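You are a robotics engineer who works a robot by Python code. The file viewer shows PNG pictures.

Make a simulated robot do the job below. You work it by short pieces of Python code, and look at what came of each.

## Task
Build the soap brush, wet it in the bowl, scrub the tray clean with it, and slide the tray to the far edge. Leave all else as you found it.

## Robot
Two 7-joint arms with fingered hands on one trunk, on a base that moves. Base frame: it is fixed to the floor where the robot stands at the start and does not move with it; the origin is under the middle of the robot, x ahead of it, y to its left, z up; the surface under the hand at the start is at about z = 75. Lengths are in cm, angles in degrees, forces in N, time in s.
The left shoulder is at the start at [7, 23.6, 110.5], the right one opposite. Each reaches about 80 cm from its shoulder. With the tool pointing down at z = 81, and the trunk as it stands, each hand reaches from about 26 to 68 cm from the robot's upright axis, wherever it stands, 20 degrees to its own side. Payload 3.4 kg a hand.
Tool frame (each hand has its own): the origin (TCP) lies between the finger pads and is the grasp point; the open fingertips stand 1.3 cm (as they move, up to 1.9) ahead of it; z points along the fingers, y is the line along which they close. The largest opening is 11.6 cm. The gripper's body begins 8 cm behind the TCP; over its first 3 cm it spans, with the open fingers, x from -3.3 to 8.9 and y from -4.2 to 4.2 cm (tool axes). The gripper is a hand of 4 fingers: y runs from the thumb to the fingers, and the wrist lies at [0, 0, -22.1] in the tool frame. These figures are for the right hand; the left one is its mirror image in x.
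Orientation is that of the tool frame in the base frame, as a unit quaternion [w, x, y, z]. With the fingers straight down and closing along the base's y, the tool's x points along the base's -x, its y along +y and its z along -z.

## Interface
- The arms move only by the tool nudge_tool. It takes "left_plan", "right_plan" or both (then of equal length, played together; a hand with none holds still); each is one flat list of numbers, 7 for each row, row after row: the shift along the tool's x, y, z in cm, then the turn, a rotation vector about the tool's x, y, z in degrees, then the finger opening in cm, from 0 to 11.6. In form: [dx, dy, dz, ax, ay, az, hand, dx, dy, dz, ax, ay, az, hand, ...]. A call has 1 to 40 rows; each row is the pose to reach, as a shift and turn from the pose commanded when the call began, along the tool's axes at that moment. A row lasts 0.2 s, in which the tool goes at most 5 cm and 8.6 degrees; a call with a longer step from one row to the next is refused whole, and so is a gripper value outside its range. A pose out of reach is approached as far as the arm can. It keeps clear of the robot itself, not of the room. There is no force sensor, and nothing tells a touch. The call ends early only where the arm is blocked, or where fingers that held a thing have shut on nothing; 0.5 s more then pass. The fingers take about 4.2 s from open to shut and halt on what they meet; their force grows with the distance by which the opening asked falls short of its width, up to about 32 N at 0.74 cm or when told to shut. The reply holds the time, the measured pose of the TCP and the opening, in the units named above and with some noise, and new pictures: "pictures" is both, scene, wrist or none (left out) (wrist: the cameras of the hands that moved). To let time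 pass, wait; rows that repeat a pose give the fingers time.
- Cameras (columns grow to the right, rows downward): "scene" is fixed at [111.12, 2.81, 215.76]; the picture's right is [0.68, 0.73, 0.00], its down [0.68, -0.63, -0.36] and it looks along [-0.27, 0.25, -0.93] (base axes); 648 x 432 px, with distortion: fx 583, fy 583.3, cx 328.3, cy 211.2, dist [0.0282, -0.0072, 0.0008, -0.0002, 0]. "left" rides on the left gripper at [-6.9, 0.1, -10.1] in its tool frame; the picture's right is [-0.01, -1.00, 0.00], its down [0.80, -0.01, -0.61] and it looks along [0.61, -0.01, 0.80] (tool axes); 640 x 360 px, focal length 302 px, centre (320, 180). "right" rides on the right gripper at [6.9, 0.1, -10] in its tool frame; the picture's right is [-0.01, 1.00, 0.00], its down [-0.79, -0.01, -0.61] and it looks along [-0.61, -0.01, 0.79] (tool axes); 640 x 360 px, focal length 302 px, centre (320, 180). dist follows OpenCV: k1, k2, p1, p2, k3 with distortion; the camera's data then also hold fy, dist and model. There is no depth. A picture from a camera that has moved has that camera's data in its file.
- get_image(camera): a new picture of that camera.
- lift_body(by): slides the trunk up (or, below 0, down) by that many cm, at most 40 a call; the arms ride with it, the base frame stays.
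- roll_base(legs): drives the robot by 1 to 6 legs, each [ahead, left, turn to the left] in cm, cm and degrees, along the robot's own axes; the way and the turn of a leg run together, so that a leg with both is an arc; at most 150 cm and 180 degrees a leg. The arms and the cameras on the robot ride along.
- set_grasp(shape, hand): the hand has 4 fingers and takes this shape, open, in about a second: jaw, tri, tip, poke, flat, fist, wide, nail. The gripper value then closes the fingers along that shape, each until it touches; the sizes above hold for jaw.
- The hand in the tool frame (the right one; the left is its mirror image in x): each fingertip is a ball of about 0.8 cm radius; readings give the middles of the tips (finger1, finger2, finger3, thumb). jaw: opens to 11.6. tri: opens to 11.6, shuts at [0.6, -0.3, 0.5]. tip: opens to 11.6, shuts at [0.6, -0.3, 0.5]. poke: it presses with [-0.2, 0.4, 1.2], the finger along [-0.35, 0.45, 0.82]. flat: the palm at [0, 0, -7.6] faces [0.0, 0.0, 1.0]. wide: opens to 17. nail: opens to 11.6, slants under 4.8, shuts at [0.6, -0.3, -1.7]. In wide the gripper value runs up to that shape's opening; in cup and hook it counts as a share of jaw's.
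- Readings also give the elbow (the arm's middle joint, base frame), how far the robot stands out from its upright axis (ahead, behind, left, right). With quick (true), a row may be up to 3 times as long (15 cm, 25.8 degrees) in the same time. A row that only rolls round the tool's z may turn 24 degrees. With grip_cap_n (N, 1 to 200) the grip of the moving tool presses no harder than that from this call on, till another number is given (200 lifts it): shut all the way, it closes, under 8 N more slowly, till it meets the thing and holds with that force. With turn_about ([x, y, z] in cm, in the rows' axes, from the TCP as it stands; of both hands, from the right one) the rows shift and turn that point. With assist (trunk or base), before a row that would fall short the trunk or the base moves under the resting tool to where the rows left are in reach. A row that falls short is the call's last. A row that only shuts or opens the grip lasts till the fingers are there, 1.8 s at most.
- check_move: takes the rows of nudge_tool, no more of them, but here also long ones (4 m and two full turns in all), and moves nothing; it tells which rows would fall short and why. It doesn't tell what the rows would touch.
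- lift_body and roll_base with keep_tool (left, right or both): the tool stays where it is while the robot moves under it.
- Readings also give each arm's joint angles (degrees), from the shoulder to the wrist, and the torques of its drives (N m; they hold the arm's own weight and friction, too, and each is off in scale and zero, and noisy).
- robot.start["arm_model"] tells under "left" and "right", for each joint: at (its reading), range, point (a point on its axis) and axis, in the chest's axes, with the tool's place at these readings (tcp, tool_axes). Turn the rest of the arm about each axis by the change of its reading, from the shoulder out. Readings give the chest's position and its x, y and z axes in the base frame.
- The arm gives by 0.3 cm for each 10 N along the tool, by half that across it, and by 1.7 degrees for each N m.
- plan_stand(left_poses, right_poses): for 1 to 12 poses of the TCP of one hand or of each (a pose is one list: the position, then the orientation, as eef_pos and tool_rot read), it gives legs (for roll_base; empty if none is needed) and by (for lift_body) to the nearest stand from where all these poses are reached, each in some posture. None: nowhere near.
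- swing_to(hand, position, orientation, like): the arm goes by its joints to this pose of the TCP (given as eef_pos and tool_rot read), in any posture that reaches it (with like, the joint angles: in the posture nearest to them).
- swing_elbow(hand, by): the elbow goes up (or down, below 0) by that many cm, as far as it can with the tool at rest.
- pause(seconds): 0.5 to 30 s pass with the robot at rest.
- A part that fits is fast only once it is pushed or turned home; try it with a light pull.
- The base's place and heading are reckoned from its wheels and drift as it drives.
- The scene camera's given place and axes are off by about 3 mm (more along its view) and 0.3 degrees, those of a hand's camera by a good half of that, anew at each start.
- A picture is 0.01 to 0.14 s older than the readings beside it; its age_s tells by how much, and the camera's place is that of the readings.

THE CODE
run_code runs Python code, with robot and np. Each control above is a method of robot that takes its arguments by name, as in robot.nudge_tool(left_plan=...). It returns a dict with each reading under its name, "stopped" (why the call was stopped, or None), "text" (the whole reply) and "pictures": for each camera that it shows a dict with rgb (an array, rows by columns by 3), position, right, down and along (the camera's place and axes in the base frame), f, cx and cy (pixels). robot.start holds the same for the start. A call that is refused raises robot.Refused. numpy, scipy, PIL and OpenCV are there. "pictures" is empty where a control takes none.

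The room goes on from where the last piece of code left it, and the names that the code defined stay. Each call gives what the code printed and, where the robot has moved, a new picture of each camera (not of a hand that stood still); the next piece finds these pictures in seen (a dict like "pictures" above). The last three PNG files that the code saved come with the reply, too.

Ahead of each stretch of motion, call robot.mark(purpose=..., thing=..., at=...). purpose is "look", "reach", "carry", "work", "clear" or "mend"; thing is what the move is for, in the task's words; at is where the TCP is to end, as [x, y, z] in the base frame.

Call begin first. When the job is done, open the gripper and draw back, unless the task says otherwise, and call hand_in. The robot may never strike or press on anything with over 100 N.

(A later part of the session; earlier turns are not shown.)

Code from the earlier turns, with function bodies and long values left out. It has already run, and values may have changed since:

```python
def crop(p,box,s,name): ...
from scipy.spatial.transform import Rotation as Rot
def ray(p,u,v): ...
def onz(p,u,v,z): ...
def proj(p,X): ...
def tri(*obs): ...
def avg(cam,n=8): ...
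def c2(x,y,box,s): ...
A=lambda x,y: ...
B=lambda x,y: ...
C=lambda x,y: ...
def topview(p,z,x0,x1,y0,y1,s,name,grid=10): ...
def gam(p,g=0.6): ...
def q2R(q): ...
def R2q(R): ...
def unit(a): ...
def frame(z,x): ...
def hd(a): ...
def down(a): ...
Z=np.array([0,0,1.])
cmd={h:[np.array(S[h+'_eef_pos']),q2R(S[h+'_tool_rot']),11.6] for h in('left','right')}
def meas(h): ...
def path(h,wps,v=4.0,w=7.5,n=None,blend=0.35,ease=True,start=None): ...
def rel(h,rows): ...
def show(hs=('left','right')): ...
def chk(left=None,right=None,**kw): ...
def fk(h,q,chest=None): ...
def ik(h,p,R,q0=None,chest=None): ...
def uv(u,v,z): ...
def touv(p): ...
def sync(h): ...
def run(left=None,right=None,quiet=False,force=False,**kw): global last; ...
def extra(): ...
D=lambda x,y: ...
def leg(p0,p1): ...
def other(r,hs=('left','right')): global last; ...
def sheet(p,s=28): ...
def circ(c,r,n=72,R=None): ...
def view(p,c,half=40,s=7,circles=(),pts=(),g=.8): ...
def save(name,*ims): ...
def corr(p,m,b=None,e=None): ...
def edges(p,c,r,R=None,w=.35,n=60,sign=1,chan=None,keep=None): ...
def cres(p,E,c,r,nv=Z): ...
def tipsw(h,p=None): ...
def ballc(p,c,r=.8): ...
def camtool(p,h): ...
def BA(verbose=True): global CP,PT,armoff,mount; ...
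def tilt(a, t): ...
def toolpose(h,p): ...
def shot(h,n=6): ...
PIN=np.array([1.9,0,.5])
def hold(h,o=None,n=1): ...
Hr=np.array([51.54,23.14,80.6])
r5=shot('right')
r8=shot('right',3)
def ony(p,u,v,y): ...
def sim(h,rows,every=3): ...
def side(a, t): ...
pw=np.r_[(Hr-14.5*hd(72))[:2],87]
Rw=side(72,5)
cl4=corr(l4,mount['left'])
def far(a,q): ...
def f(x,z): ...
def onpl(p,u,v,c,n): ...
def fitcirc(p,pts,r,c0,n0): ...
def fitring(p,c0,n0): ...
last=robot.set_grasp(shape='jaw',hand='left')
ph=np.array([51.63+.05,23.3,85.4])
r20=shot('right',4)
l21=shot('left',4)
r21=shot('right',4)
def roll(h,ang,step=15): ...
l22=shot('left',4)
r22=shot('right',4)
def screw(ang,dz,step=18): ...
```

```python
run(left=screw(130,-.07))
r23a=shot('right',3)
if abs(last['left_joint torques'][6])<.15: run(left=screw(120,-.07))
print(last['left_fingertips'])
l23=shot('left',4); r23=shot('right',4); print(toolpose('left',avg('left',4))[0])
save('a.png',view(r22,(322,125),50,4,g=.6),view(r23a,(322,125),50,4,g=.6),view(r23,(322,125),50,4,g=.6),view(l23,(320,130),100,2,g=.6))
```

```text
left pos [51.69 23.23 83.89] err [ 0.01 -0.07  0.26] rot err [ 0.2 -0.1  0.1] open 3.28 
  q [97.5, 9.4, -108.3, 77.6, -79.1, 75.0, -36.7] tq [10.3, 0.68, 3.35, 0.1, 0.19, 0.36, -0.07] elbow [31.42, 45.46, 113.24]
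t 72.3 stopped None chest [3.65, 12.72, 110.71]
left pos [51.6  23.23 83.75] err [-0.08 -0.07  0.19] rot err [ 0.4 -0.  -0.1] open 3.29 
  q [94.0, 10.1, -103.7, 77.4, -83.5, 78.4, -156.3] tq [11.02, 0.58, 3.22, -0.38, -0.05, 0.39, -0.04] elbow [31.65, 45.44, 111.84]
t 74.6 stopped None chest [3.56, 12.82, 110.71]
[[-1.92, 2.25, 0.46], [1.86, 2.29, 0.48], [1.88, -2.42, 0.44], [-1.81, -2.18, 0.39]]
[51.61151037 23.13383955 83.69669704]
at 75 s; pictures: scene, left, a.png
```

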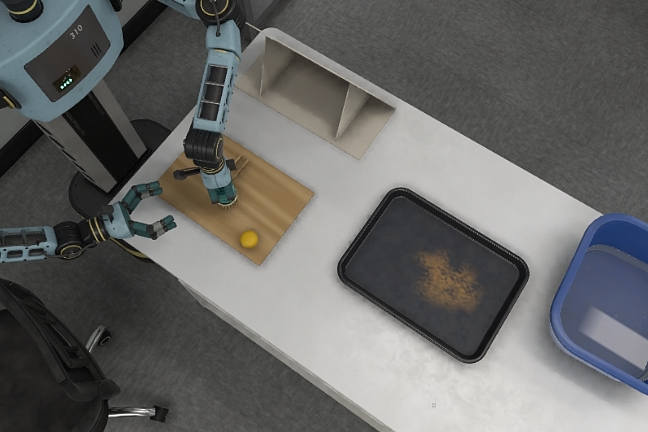

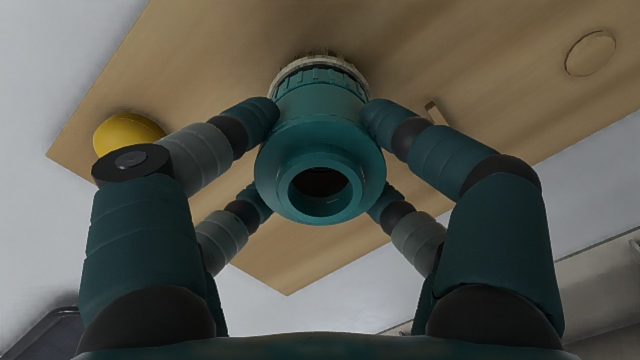

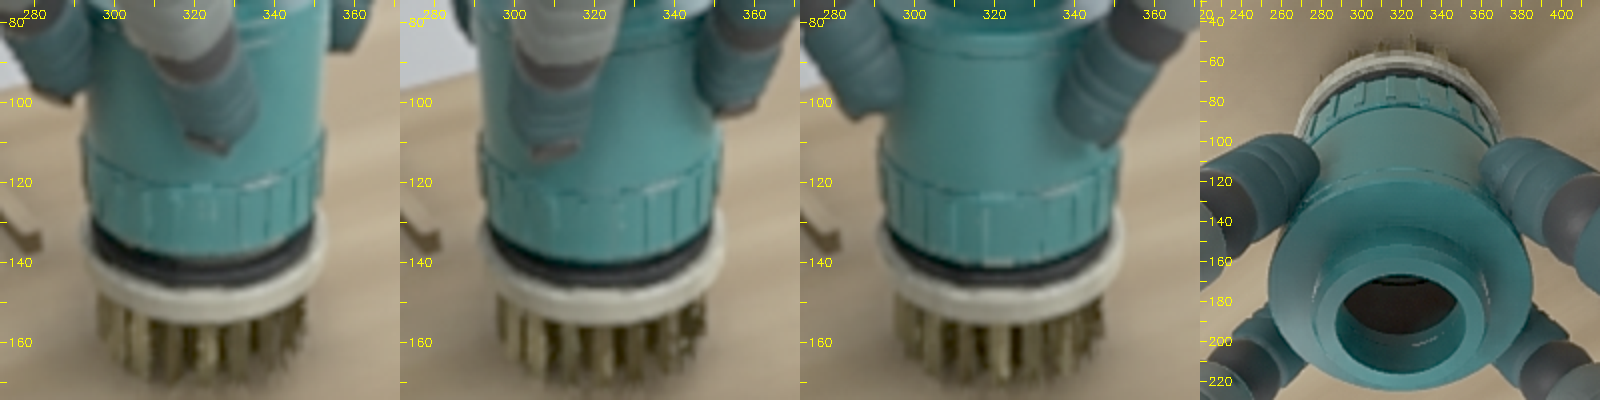

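```python
run(left=hold('left',5.2),quiet=True)
def rel(h,rows):
    p0,R0,_=cmd[h]; out=[]; prev=np.zeros(3)
    for p,R,o in rows:
        rv=np.degrees((R0.inv()*R).as_rotvec()); n=np.linalg.norm(rv)
        if n>1e-6:
            alt=rv/n*(n-360)
            if np.linalg.norm(alt-prev)<np.linalg.norm(rv-prev): rv=alt
        prev=rv; out+=list(R0.inv().apply(np.array(p)-p0))+list(rv)+[o]
    return [round(float(x),4) for x in out]
try:
    chk(left=roll('left',-320,23)); run(left=roll('left',-320,23))
except robot.Refused as e:
    print(e); run(left=roll('left',-160,23),quiet=True); run(left=roll('left',-160,23))
run(left=hold('left',0),grip_cap_n=200); print(last['left_fingertips'])
l24=shot('left',4); r24=shot('right',4); print(toolpose('left',avg('left',4))[0])
save('a.png',view(r23,(322,125),50,5,g=.6),view(r24,(322,125),50,5,g=.6),view(l24,(320,130),100,2.5,g=.6))
```

```text
14 rows: every row is in reach
left fingertips at the last pose, as now bent (base frame): [[50.9, 19.5, 83.1], [54.5, 20.7, 83.1], [52.2, 27.1, 83.1], [48.6, 25.9, 83.1]]
left pos [51.57 23.37 83.57] err [-0.11  0.07  0.01] rot err [0.2 0.3 0. ] open 5.21 
  q [108.0, 3.9, -123.9, 77.2, -62.7, 64.6, 159.1] tq [13.96, 2.42, 3.77, -1.53, 0.03, 0.05, 0.0] elbow [31.14, 42.73, 117.5]
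t 79.1 stopped None chest [3.66, 12.84, 110.85]
left pos [51.55 23.37 83.54] err [-0.13  0.07 -0.02] rot err [ 0.2  0.4 -0.2] open 3.28 
  q [108.0, 3.9, -123.9, 77.2, -62.7, 64.7, 158.9] tq [14.21, 2.39, 4.27, -1.92, 0.0, 0.06, -0.01] elbow [31.23, 42.94, 117.96]
t 80.7 stopped None chest [3.67, 12.83, 110.84]
[[-1.89, 2.28, 0.4], [1.88, 2.29, 0.34], [1.95, -2.29, 0.39], [-1.96, -2.1, 0.32]]
[51.54385603 23.15288017 83.39119996]
at 81 s; pictures: scene, left, a.png
```

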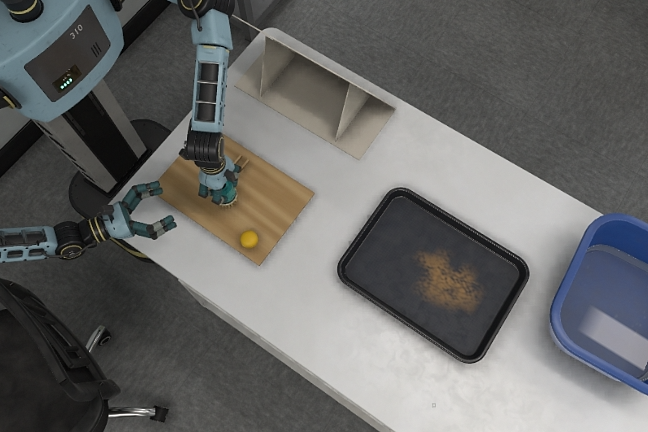

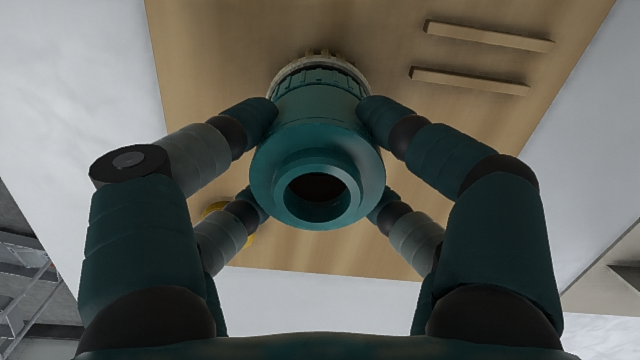

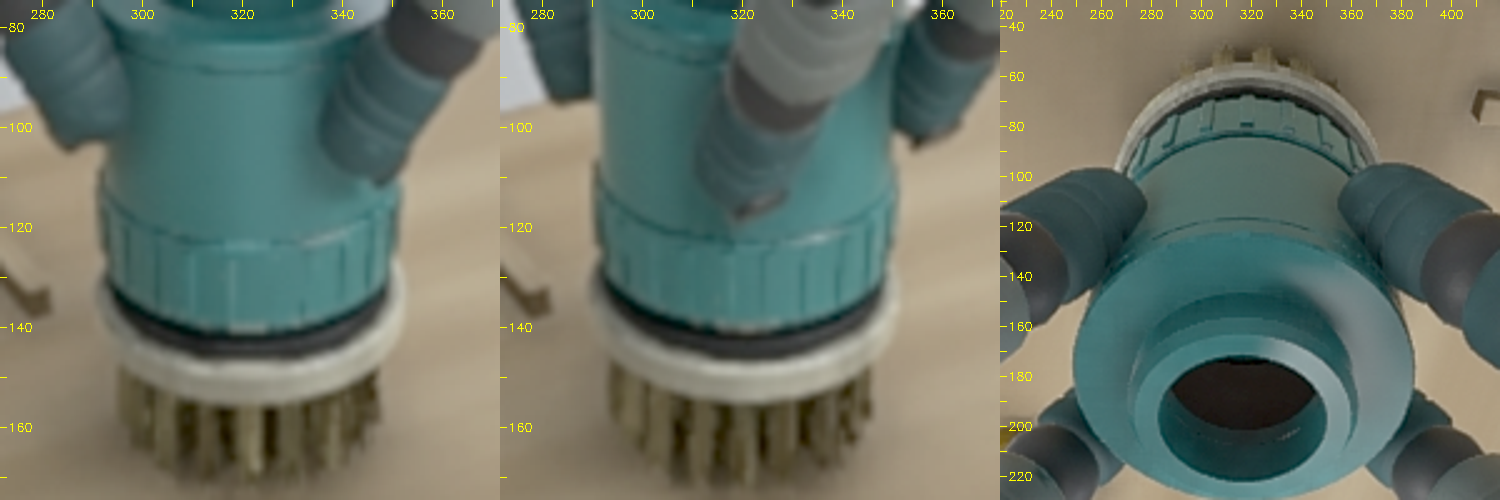

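```python
ims=[view(r24,(322,130),45,4.4,g=.6)]; ims2=[view(l24,(320,80),45,4.4,g=.6)]
for a,dz in((110,-.4),(110,-.09),(90,-.08)):
    run(left=screw(a,dz)); ims.append(view(shot('right',3),(322,130),45,4.4,g=.6)); ims2.append(view(shot('left',3),(320,80),45,4.4,g=.6))
    if abs(last['left_joint torques'][6])>.13: break
print(last['left_fingertips']); save('a.png',*ims); save('b.png',*ims2)
```

```text
left pos [51.55 23.29 83.31] err [-0.13 -0.01  0.15] rot err [ 0.2  0.2 -0.2] open 3.28 
  q [100.6, 7.8, -113.7, 77.2, -74.1, 71.2, 51.9] tq [11.68, 0.92, 3.73, -0.08, 0.13, 0.28, -0.08] elbow [31.49, 44.51, 114.66]
t 82.7 stopped None chest [3.65, 12.82, 110.85]
left pos [51.55 23.18 83.18] err [-0.13 -0.12  0.11] rot err [0.5 0.4 0.1] open 3.29 
  q [96.2, 9.2, -107.7, 77.0, -80.1, 75.6, -56.9] tq [12.06, 1.54, 3.62, -0.32, -0.09, 0.03, -0.04] elbow [31.34, 45.15, 112.66]
t 84.7 stopped None chest [3.52, 12.78, 110.62]
left pos [51.59 23.23 83.13] err [-0.09 -0.07  0.14] rot err [ 0.2  0.1 -0.1] open 3.29 
  q [93.9, 9.9, -104.9, 77.0, -83.0, 77.2, -146.7] tq [11.98, -1.25, 4.41, -0.55, 0.09, -0.21, -0.05] elbow [31.51, 45.21, 111.75]
t 86.6 stopped None chest [3.54, 12.88, 110.84]
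[[-1.89, 2.28, 0.4], [1.88, 2.29, 0.34], [1.95, -2.29, 0.39], [-1.86, -2.05, 0.28]]
at 87 s; pictures: scene, left, a.png, b.png
```

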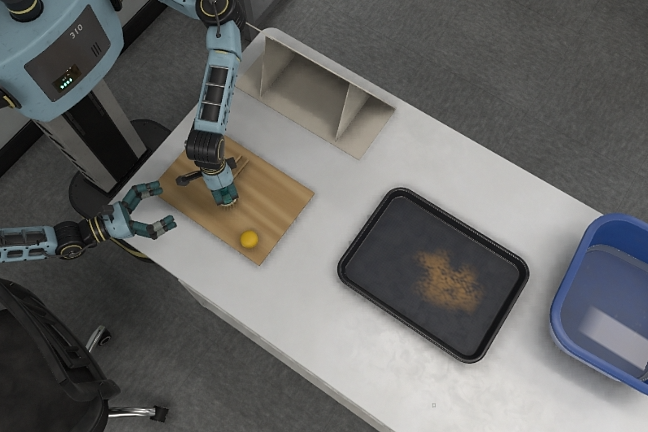

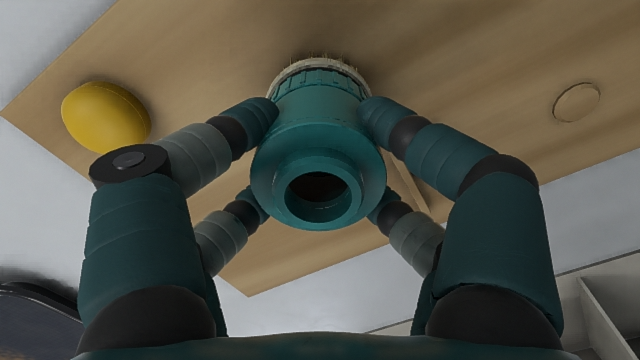

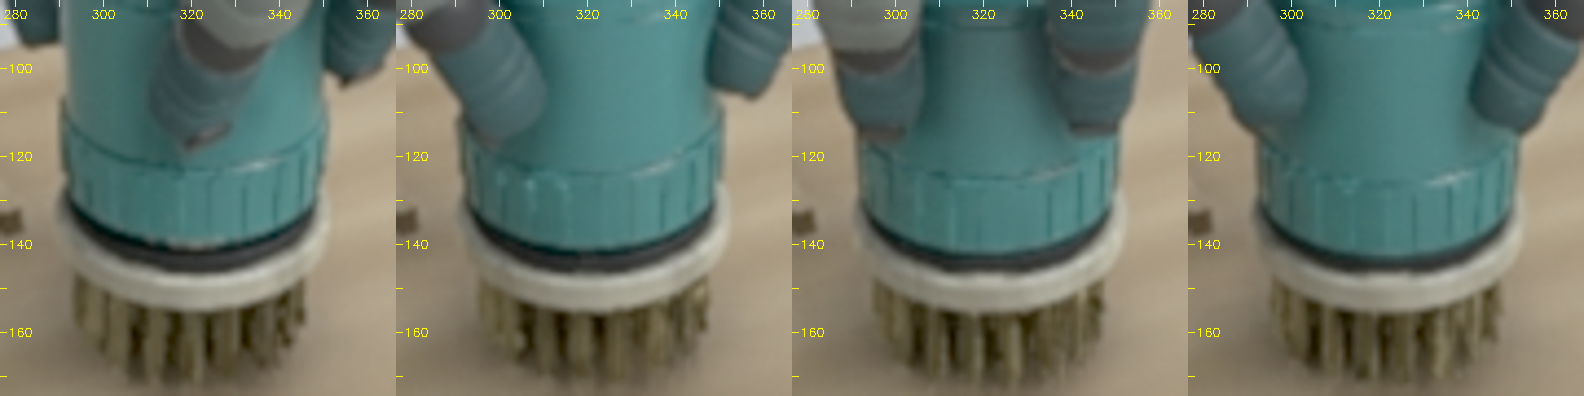

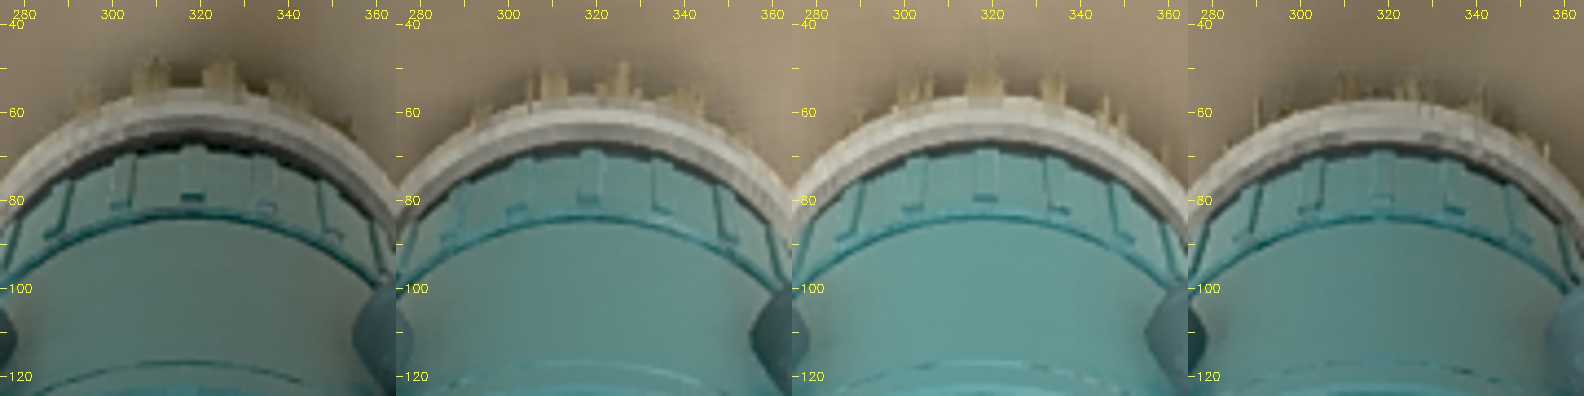

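```python
p_,R_,_=cmd['left']
run(left=[(p_+.12*Z,R_,5.2)]*1+[(p_+.12*Z,R_,5.2)]*3,quiet=True); print(last['left_opening'])
assert last['left_opening']>4.5
run(left=roll('left',-299,23),quiet=True)
run(left=hold('left',0)); print(last['left_fingertips'])
pl=cmd['left'][0].copy(); ax=np.array([51.55,23.15,0])-2.5*hd(72)
pL=pl-2.5*hd(72)+8*Z
fc=np.r_[ax[:2],78.82+8]; pR=fc-Rw.apply(PIN)
robot.mark(purpose='reach',thing='head of the soap brush',at=list(pR))
L=path('left',[(pl+3*Z,None,None),(pL,None,None)],v=1.6)
Rr=path('right',[(pR-4*hd(72),Rw,7.6),(pR,Rw,7.4)],n=12)
run(left=L,right=Rr); print(last['right_fingertips'])
l25=shot('left',4); r25=shot('right',4); tr=tipsw('right')
fcs=[(fc+.33*Z,2.88),(fc-.33*Z,2.88)]
save('a.png',view(r25,(320,130),150,2.6,fcs,g=.7),view(l25,(320,130),150,2.6,[ballc(l25,c) for c in tr],g=.7))
```

```text
5.18
left pos [51.56 23.26 83.15] err [-0.12 -0.04  0.04] rot err [ 0.1  0.2 -0.4] open 3.29 
  q [106.2, 4.6, -122.1, 77.1, -65.3, 65.5, 148.4] tq [13.74, 1.95, 4.13, -1.59, 0.02, 0.05, -0.02] elbow [31.28, 42.98, 116.85]
t 92.7 stopped None chest [3.58, 12.78, 110.72]
[[-1.89, 2.5, 0.41], [1.86, 2.34, 0.4], [1.91, -2.23, 0.44], [-1.94, -2.17, 0.37]]
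left pos [50.85 20.98 91.05] err [-0.06  0.06 -0.06] rot err [ 0.1  0.2 -0.4] open 3.29 
  q [115.0, 3.5, -117.5, 77.9, -58.9, 72.7, 149.5] tq [13.14, 3.09, 4.21, -2.05, 0.02, 0.05, -0.03] elbow [30.06, 42.15, 120.84]
right pos [50.6  20.06 84.92] err [ 0.03 -0.08 -0.05] rot err [ 0.1 -0.1  0.4] open 7.27 
  q [56.1, 56.7, -95.9, 110.4, 64.2, 19.3, 84.5] tq [7.89, 1.92, 6.1, 2.21, 0.04, 0.93, 0.08] elbow [33.79, -26.25, 100.71]
t 95.7 stopped None chest [3.55, 12.92, 110.61]
[[1.88, 4.58, 0.43], [-2.0, 4.59, 0.39], [-1.9, -4.48, 0.39], [1.89, -4.53, 0.4]]
at 96 s; pictures: scene, right, left, a.png
```

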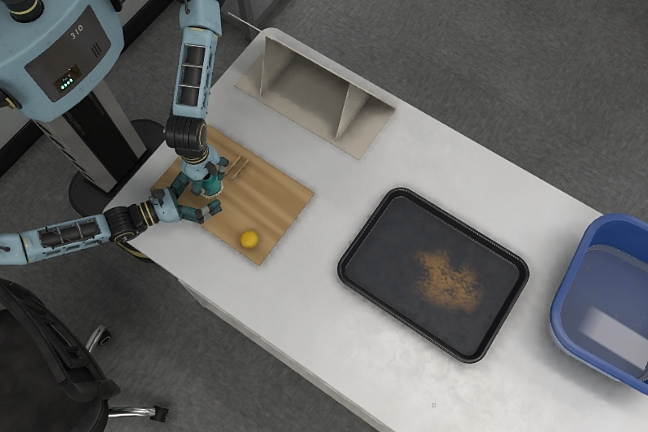

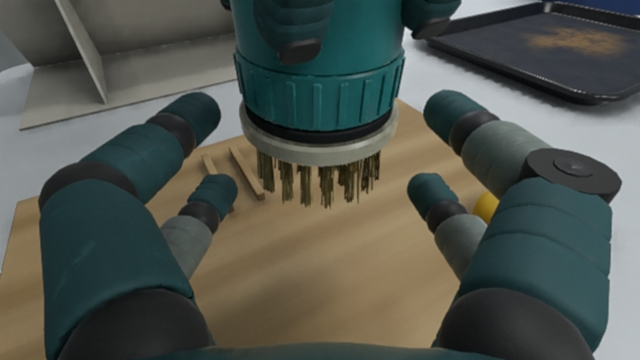

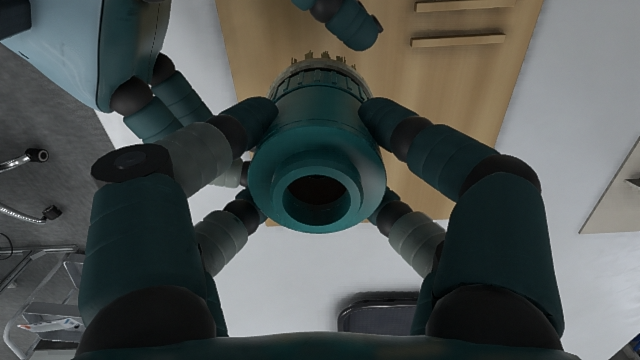

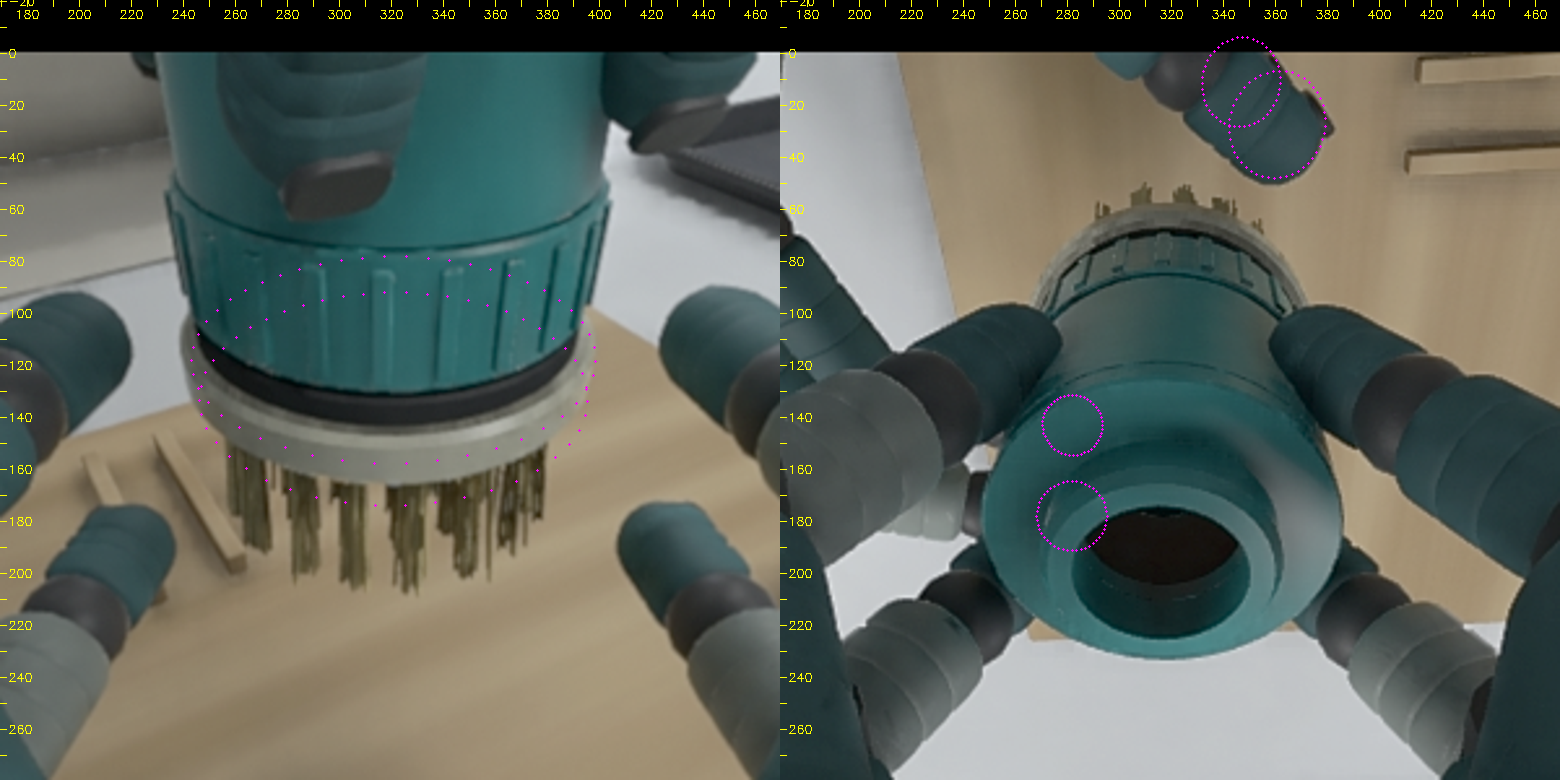

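```python
pR2=pR+.25*Z+Rw.apply([0,-.08,.05])
run(right=[(pR2,Rw,6.9),(pR2,Rw,3.8)],grip_cap_n=200); print(last['right_fingertips']); show(['left'])
l26=shot('left',3); r26=shot('right',3); tr=tipsw('right')
save('a.png',view(r26,(320,130),150,2.6,g=.7),view(l26,(320,130),150,2.6,g=.7))
```

```text
right pos [50.34 20.14 85.11] err [-0.17 -0.07 -0.11] rot err [ 0.1 -0.3  0.1] open 4.08 
  q [55.8, 56.8, -95.3, 110.8, 64.7, 18.9, 83.7] tq [9.2, 2.98, 6.61, 1.91, 0.15, 0.94, 0.16] elbow [33.79, -26.25, 100.71]
t 97.1 stopped None chest [3.56, 12.92, 110.61]
[[1.92, 3.38, 0.55], [-1.91, 0.59, -0.14], [-1.93, -0.48, -0.24], [1.91, -3.36, 0.44]]
left pos [50.88 20.97 91.06] err [-0.03  0.05 -0.05] rot err [-0.   0.2 -0.4] open 3.29 
  q [114.9, 3.5, -117.5, 77.8, -58.8, 72.8, 149.5] tq [13.64, 2.1, 3.86, -1.86, 0.09, 0.4, 0.05] elbow [30.06, 42.15, 120.84]
t 97.1 stopped None chest [3.56, 12.92, 110.61]
at 97 s; pictures: scene, right, a.png
```

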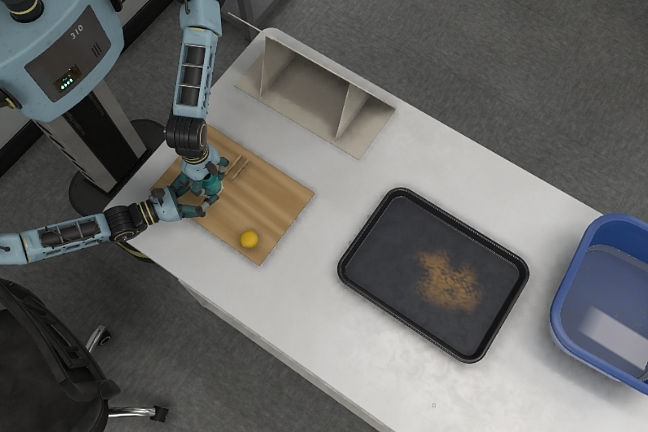

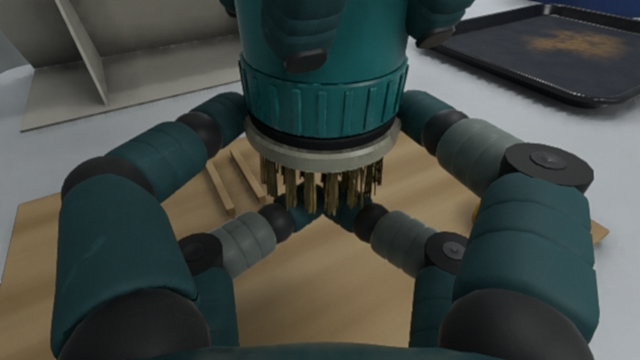

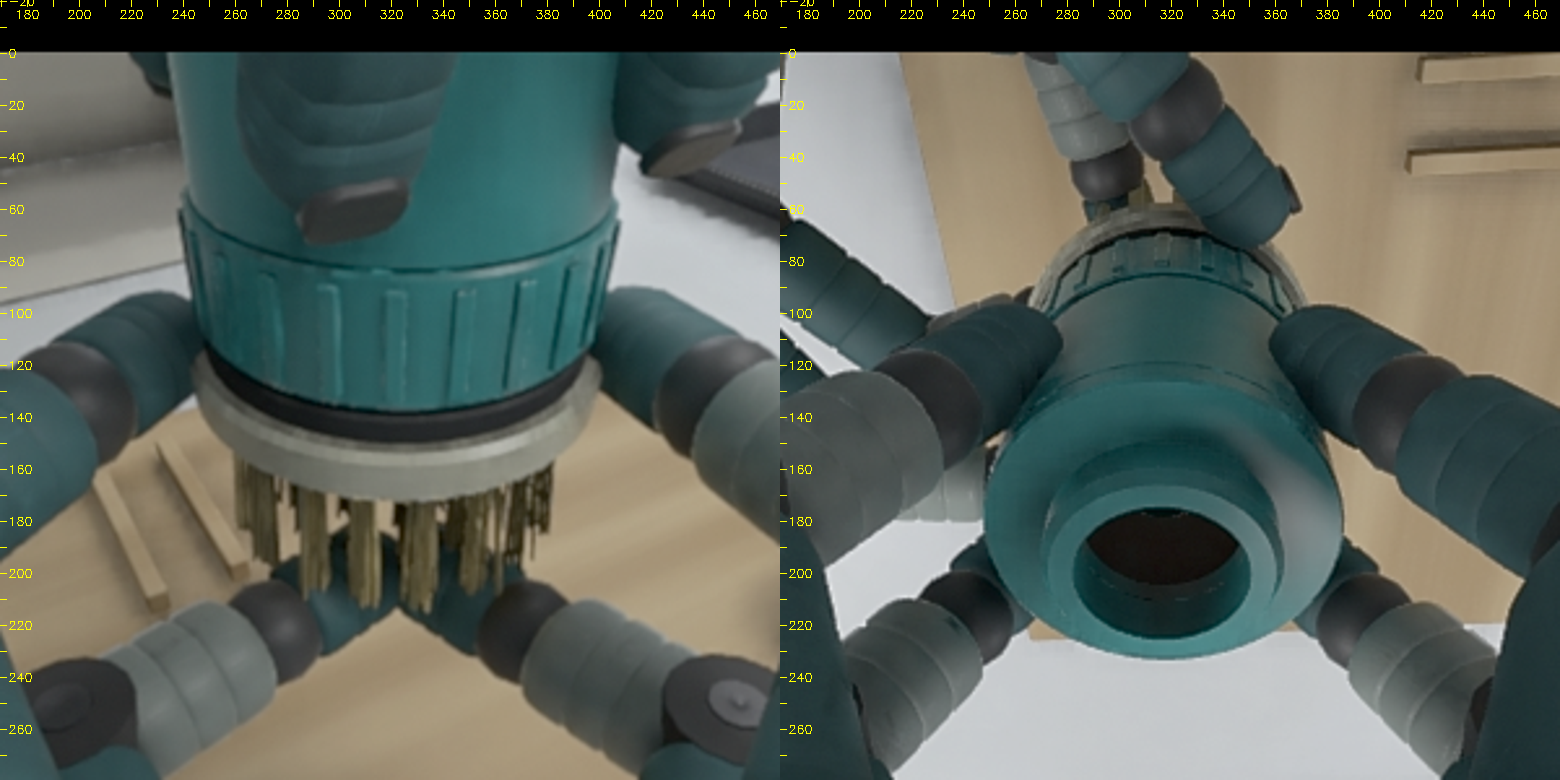

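```python
robot.mark(purpose='work',thing='tank of the soap brush',at=list(cmd['left'][0]))
def prof(p,box): x0,y0,x1,y1=box; g=p['rgb'][y0:y1,x0:x1].astype(float); g=(g[...,0]-g[...,2]).mean(0); return (g-g.mean())/g.std()
ims=[view(r26,(320,140),90,2.2,g=.6)]; ims2=[view(l26,(320,80),45,4.4,g=.6)]; pr0=prof(r26,(275,178,365,192))
for i in range(3):
    run(left=roll('left',27,9),quiet=True); a=shot('right',2); b=shot('left',2)
    ims.append(view(a,(320,140),90,2.2,g=.6)); ims2.append(view(b,(320,80),45,4.4,g=.6)); cc=(pr0*prof(a,(275,178,365,192))).mean()
    print(last['left_joint angles'][6],last['left_joint torques'],last['right_joint torques'],np.degrees((meas('left')[1]*cmd['left'][1].inv()).as_rotvec()).round(1),cc,last['right_fingertips'])
    if abs(last['left_joint torques'][6])>.2 or cc<.5: break
save('a.png',*ims); save('b.png',*ims2)
```

```text
124.0 [11.76, 2.74, 3.77, -1.34, 0.18, 0.49, -0.06] [8.8, 2.56, 6.9, 2.12, 0.21, 1.25, 0.15] [ 0.3  0.2 -0.2] 0.7237928267321594 [[1.92, 3.38, 0.55], [-1.89, 0.7, -0.13], [-1.89, -0.8, -0.11], [1.92, -3.39, 0.38]]
98.0 [13.09, 3.14, 4.31, -1.45, -0.01, 0.6, -0.07] [8.06, 3.04, 5.99, 1.37, 0.25, 0.7, 0.23] [ 0.3  0.1 -0.2] 0.748090214775503 [[1.89, 3.28, 0.47], [-1.89, 0.7, -0.13], [-1.89, -0.8, -0.11], [1.92, -3.39, 0.38]]
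71.7 [13.05, 2.81, 4.67, -1.24, 0.07, 0.49, -0.02] [8.04, 3.74, 5.78, 1.64, 0.25, 0.79, 0.19] [ 0.3  0.4 -0. ] 0.7425796754430491 [[1.89, 3.28, 0.47], [-1.89, 0.7, -0.13], [-1.89, -0.8, -0.11], [1.92, -3.39, 0.38]]
at 101 s; pictures: scene, left, a.png, b.png
```

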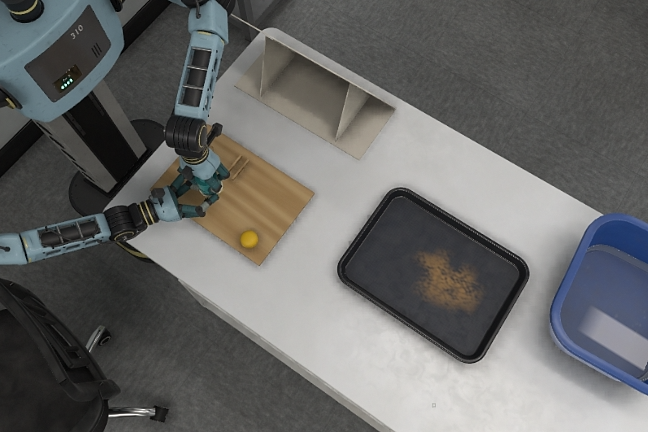

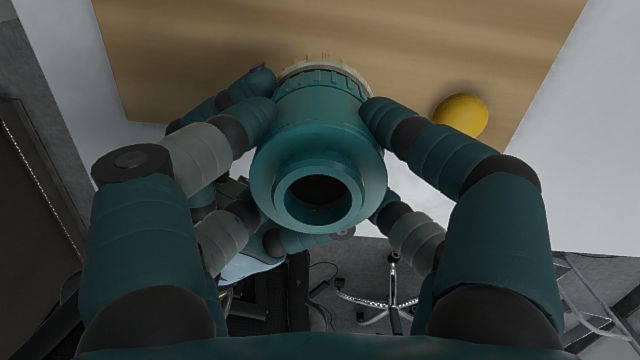

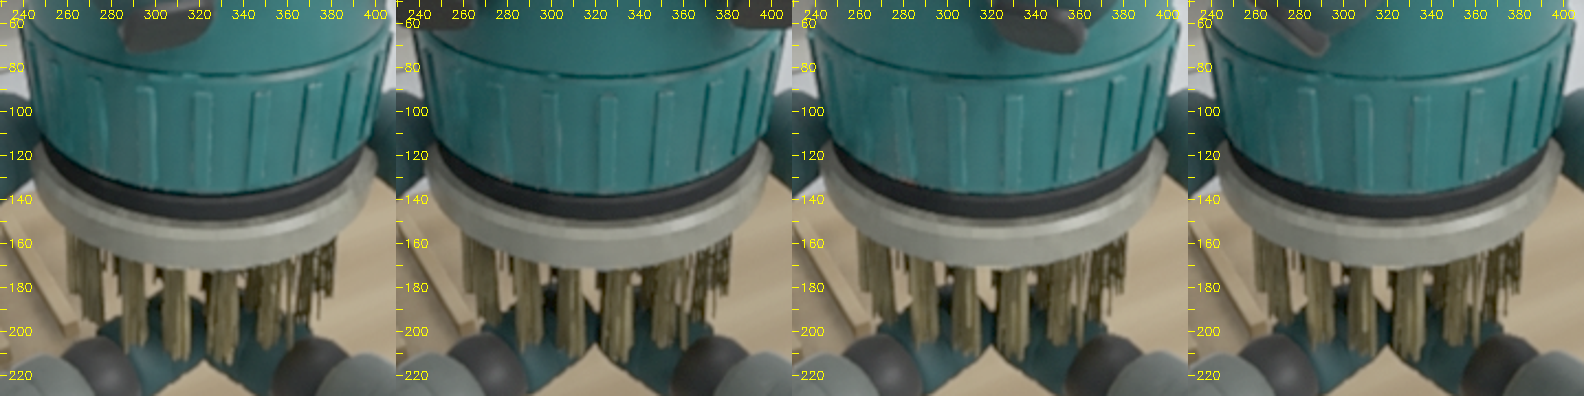

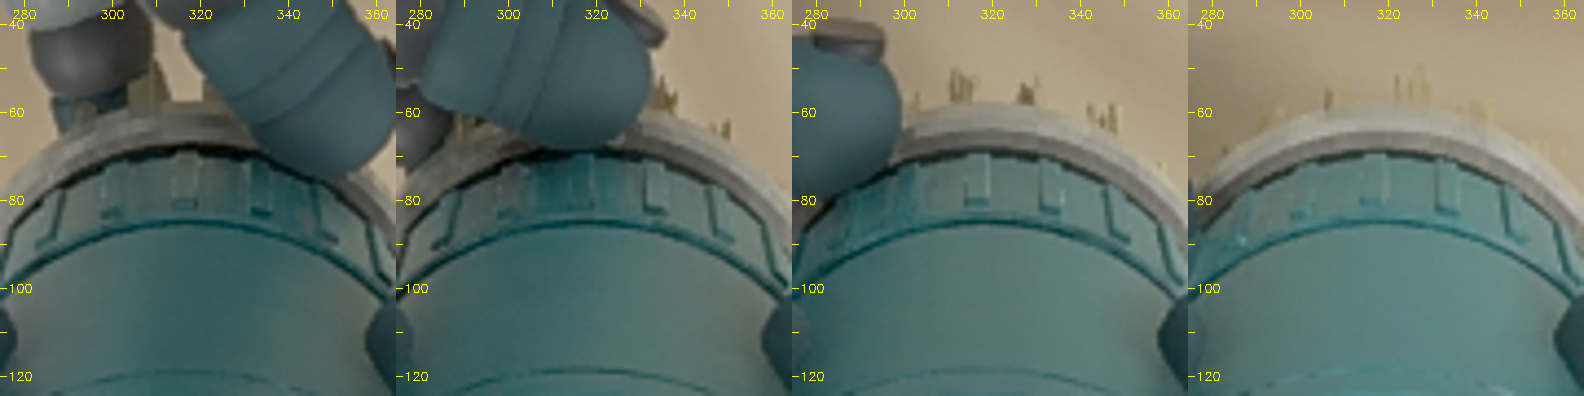

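```python
ims=[view(a,(320,140),90,2.2,g=.6)]; ims2=[view(b,(320,80),45,4.4,g=.6)]; pr0=prof(a,(275,178,365,192))
for i in range(3):
    run(left=screw(45,-.03,10),quiet=True); a=shot('right',2); b=shot('left',2)
    ims.append(view(a,(320,140),90,2.2,g=.6)); ims2.append(view(b,(320,80),45,4.4,g=.6)); cc=(pr0*prof(a,(275,178,365,192))).mean()
    print(last['left_joint angles'][6],last['left_joint torques'],last['right_joint torques'],np.degrees((meas('left')[1]*cmd['left'][1].inv()).as_rotvec()).round(1),cc,last['right_fingertips'])
    if abs(last['left_joint torques'][6])>.17 or cc<.5: break
save('a.png',*ims); save('b.png',*ims2)
```

```text
28.5 [13.82, 1.46, 4.3, -0.62, -0.06, 0.43, -0.41] [7.83, 2.97, 6.1, 2.51, 0.08, 0.74, 0.1] [0.5 0.1 0.5] 0.31945075255506195 [[1.9, 3.32, 0.41], [-1.84, 0.57, -0.19], [-1.89, -0.8, -0.11], [1.89, -3.39, 0.52]]
at 103 s; pictures: scene, left, a.png, b.png
```

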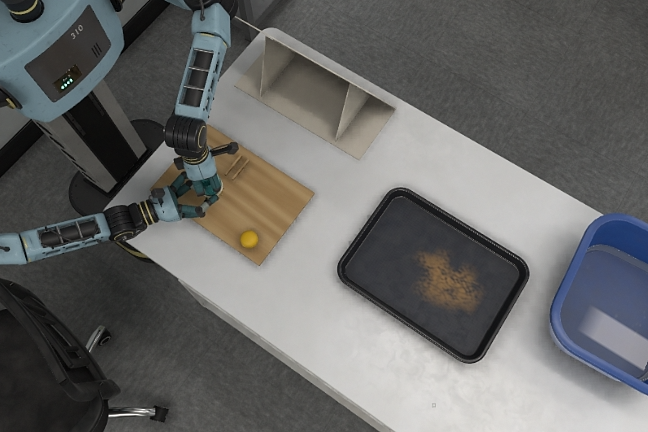

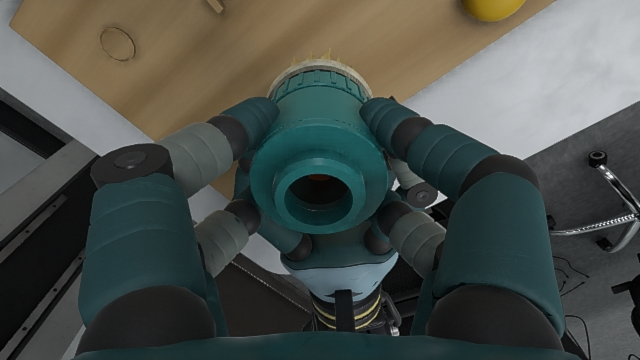

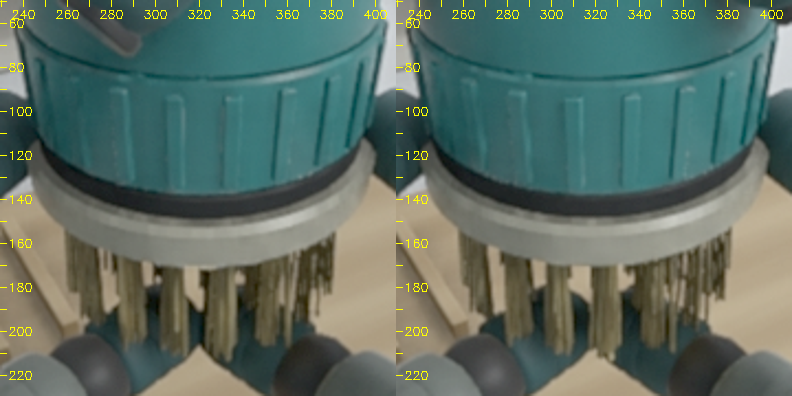

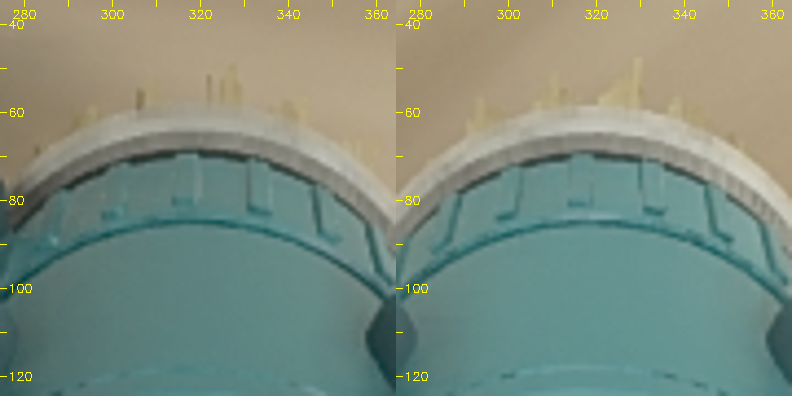

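```python
ims=[view(a,(320,140),90,4,g=.6)]; ims2=[view(b,(320,80),45,8,g=.6)]
run(left=hold('left',None,3)+roll('left',14,4),right=hold('right',0,1),quiet=True); a=shot('right',3); b=shot('left',3)
ims.append(view(a,(320,140),90,4,g=.6)); ims2.append(view(b,(320,80),45,8,g=.6))
print(last['left_joint angles'][6],last['left_joint torques'],last['right_joint torques'],np.degrees((meas('left')[1]*cmd['left'][1].inv()).as_rotvec()).round(1),last['right_fingertips'],last['right_opening'])
save('a.png',*ims); save('b.png',*ims2)
```

```text
15.0 [13.1, -1.85, 5.43, 0.24, 0.62, -0.01, -0.54] [8.39, 1.79, 6.53, 2.04, 0.03, 0.66, 0.09] [ 0.6 -0.1  0.8] [[1.95, 3.24, 0.4], [-1.87, 0.47, -0.26], [-1.88, -0.57, -0.23], [1.83, -3.31, 0.41]] 3.99
at 105 s; pictures: scene, left, a.png, b.png
```

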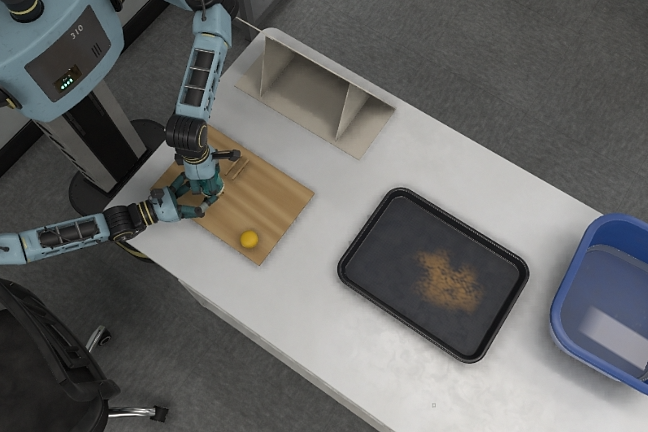

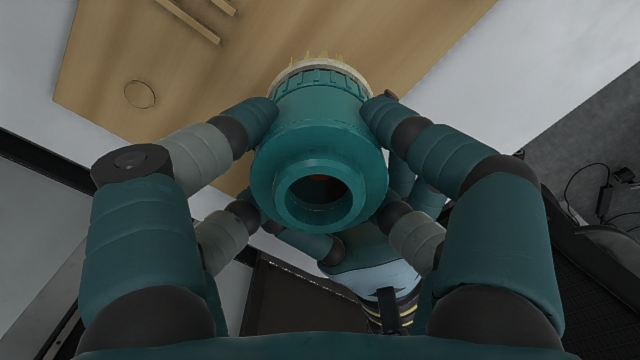

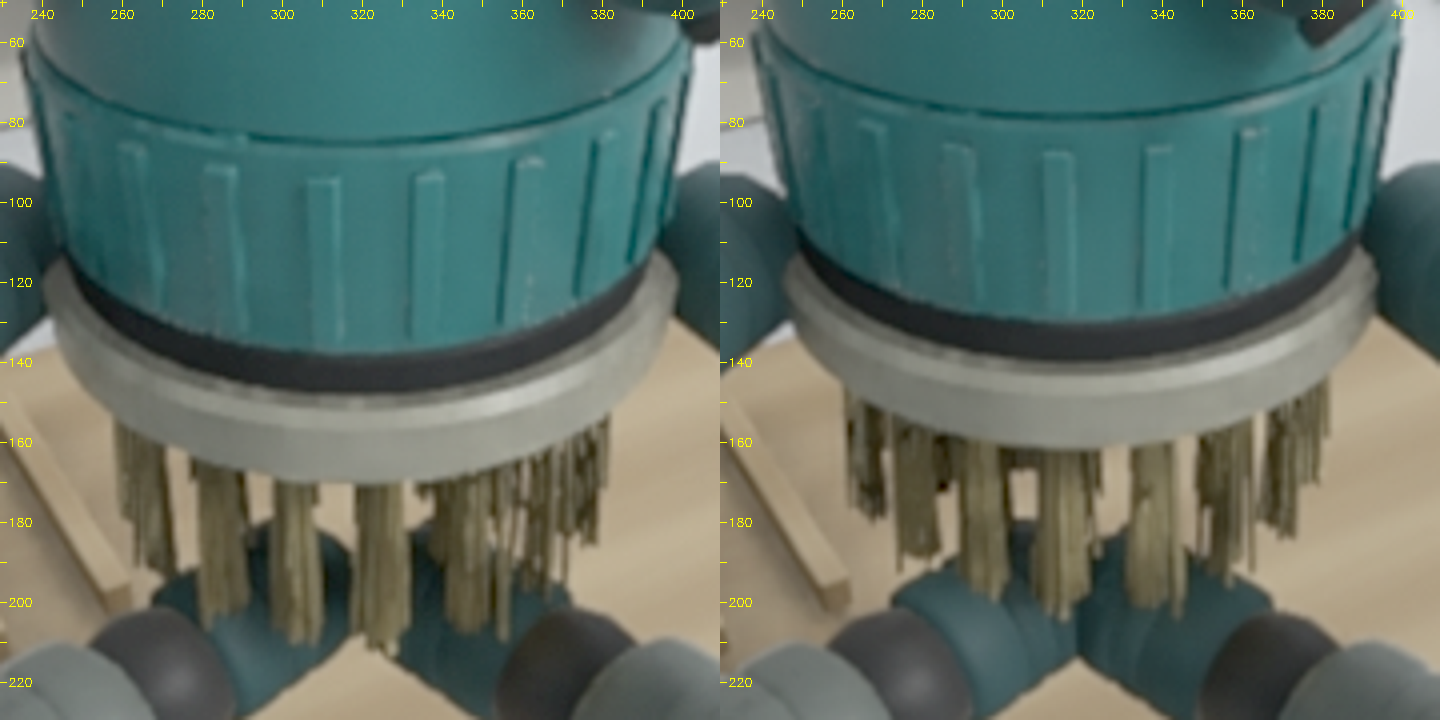

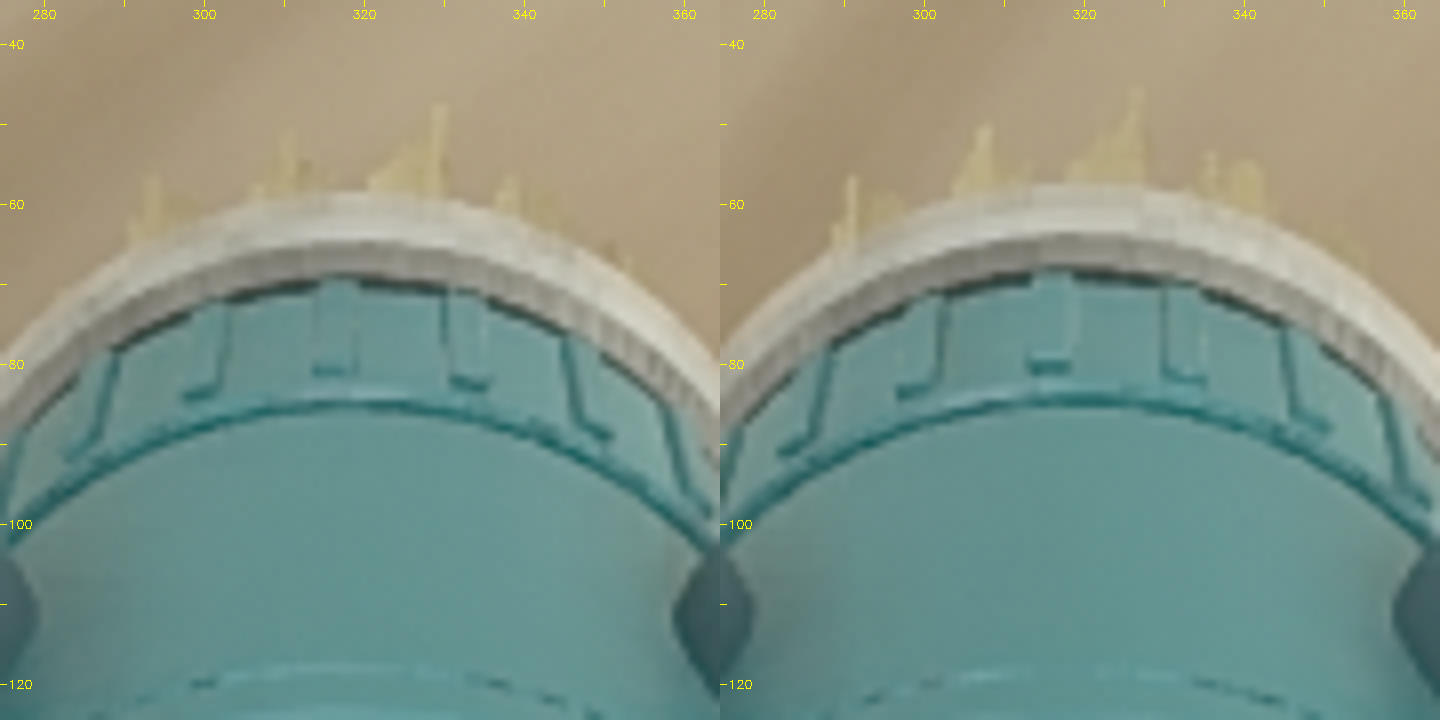

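```python
robot.mark(purpose='clear',thing='head of the soap brush',at=list(pw))
run(right=hold('right',8),quiet=True); print(last['right_fingertips'])
assert abs(last['right_fingertips'][0][1])>3.9
pw2=np.r_[(Hr-13*hd(72))[:2],86.5]
pl=np.array([51.68,23.3,83.0])
Rr=path('right',[(pw2,Rw,8)],n=7)
L=hold('left',None,4)+path('left',[(pl+3*Z,None,None),(pl+.8*Z,None,None)],v=1.8)+[(pl+.3*Z,cmd['left'][1],0),(pl,cmd['left'][1],0)]
robot.mark(purpose='carry',thing='soap brush',at=list(pl))
run(left=L,right=Rr)
l27=shot('left',4); r27=shot('right',4)
# button from earlier pictures
Y0=np.array([63.55,20.1,76.06]); yc=[(Y0,2.2),(Y0+1.0*Z,2.2)]
save('a.png',view(r27,(322,110),70,5),view(r5,Y0,35,10,yc))
save('b.png',view(r8,Y0,40,6.5,yc),view(cl4,Y0,20,13,yc),view(l23,Y0,50,5.2,yc))
```

```text
[[1.97, 4.76, 0.49], [-1.97, 4.81, 0.44], [-1.88, -4.78, 0.46], [1.91, -4.8, 0.52]]
left pos [51.53 23.37 83.01] err [-0.15  0.07  0.01] rot err [ 0.2  0.1 -0.1] open 3.26 
  q [97.7, 8.8, -110.2, 77.3, -78.1, 73.5, 11.7] tq [13.69, 0.31, 4.68, -1.0, 0.0, 0.06, -0.01] elbow [31.35, 44.98, 113.47]
right pos [47.46 10.73 86.59] err [-0.06 -0.05  0.09] rot err [0.1 0.1 0.1] open 8.07 
  q [62.0, 76.4, -105.4, 120.6, 47.1, 27.2, 100.1] tq [5.69, 2.79, 5.47, 2.12, 0.04, 0.87, 0.07] elbow [28.56, -32.12, 105.91]
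t 109.3 stopped None chest [3.53, 12.9, 110.65]
at 109 s; pictures: scene, right, left, a.png, b.png
```

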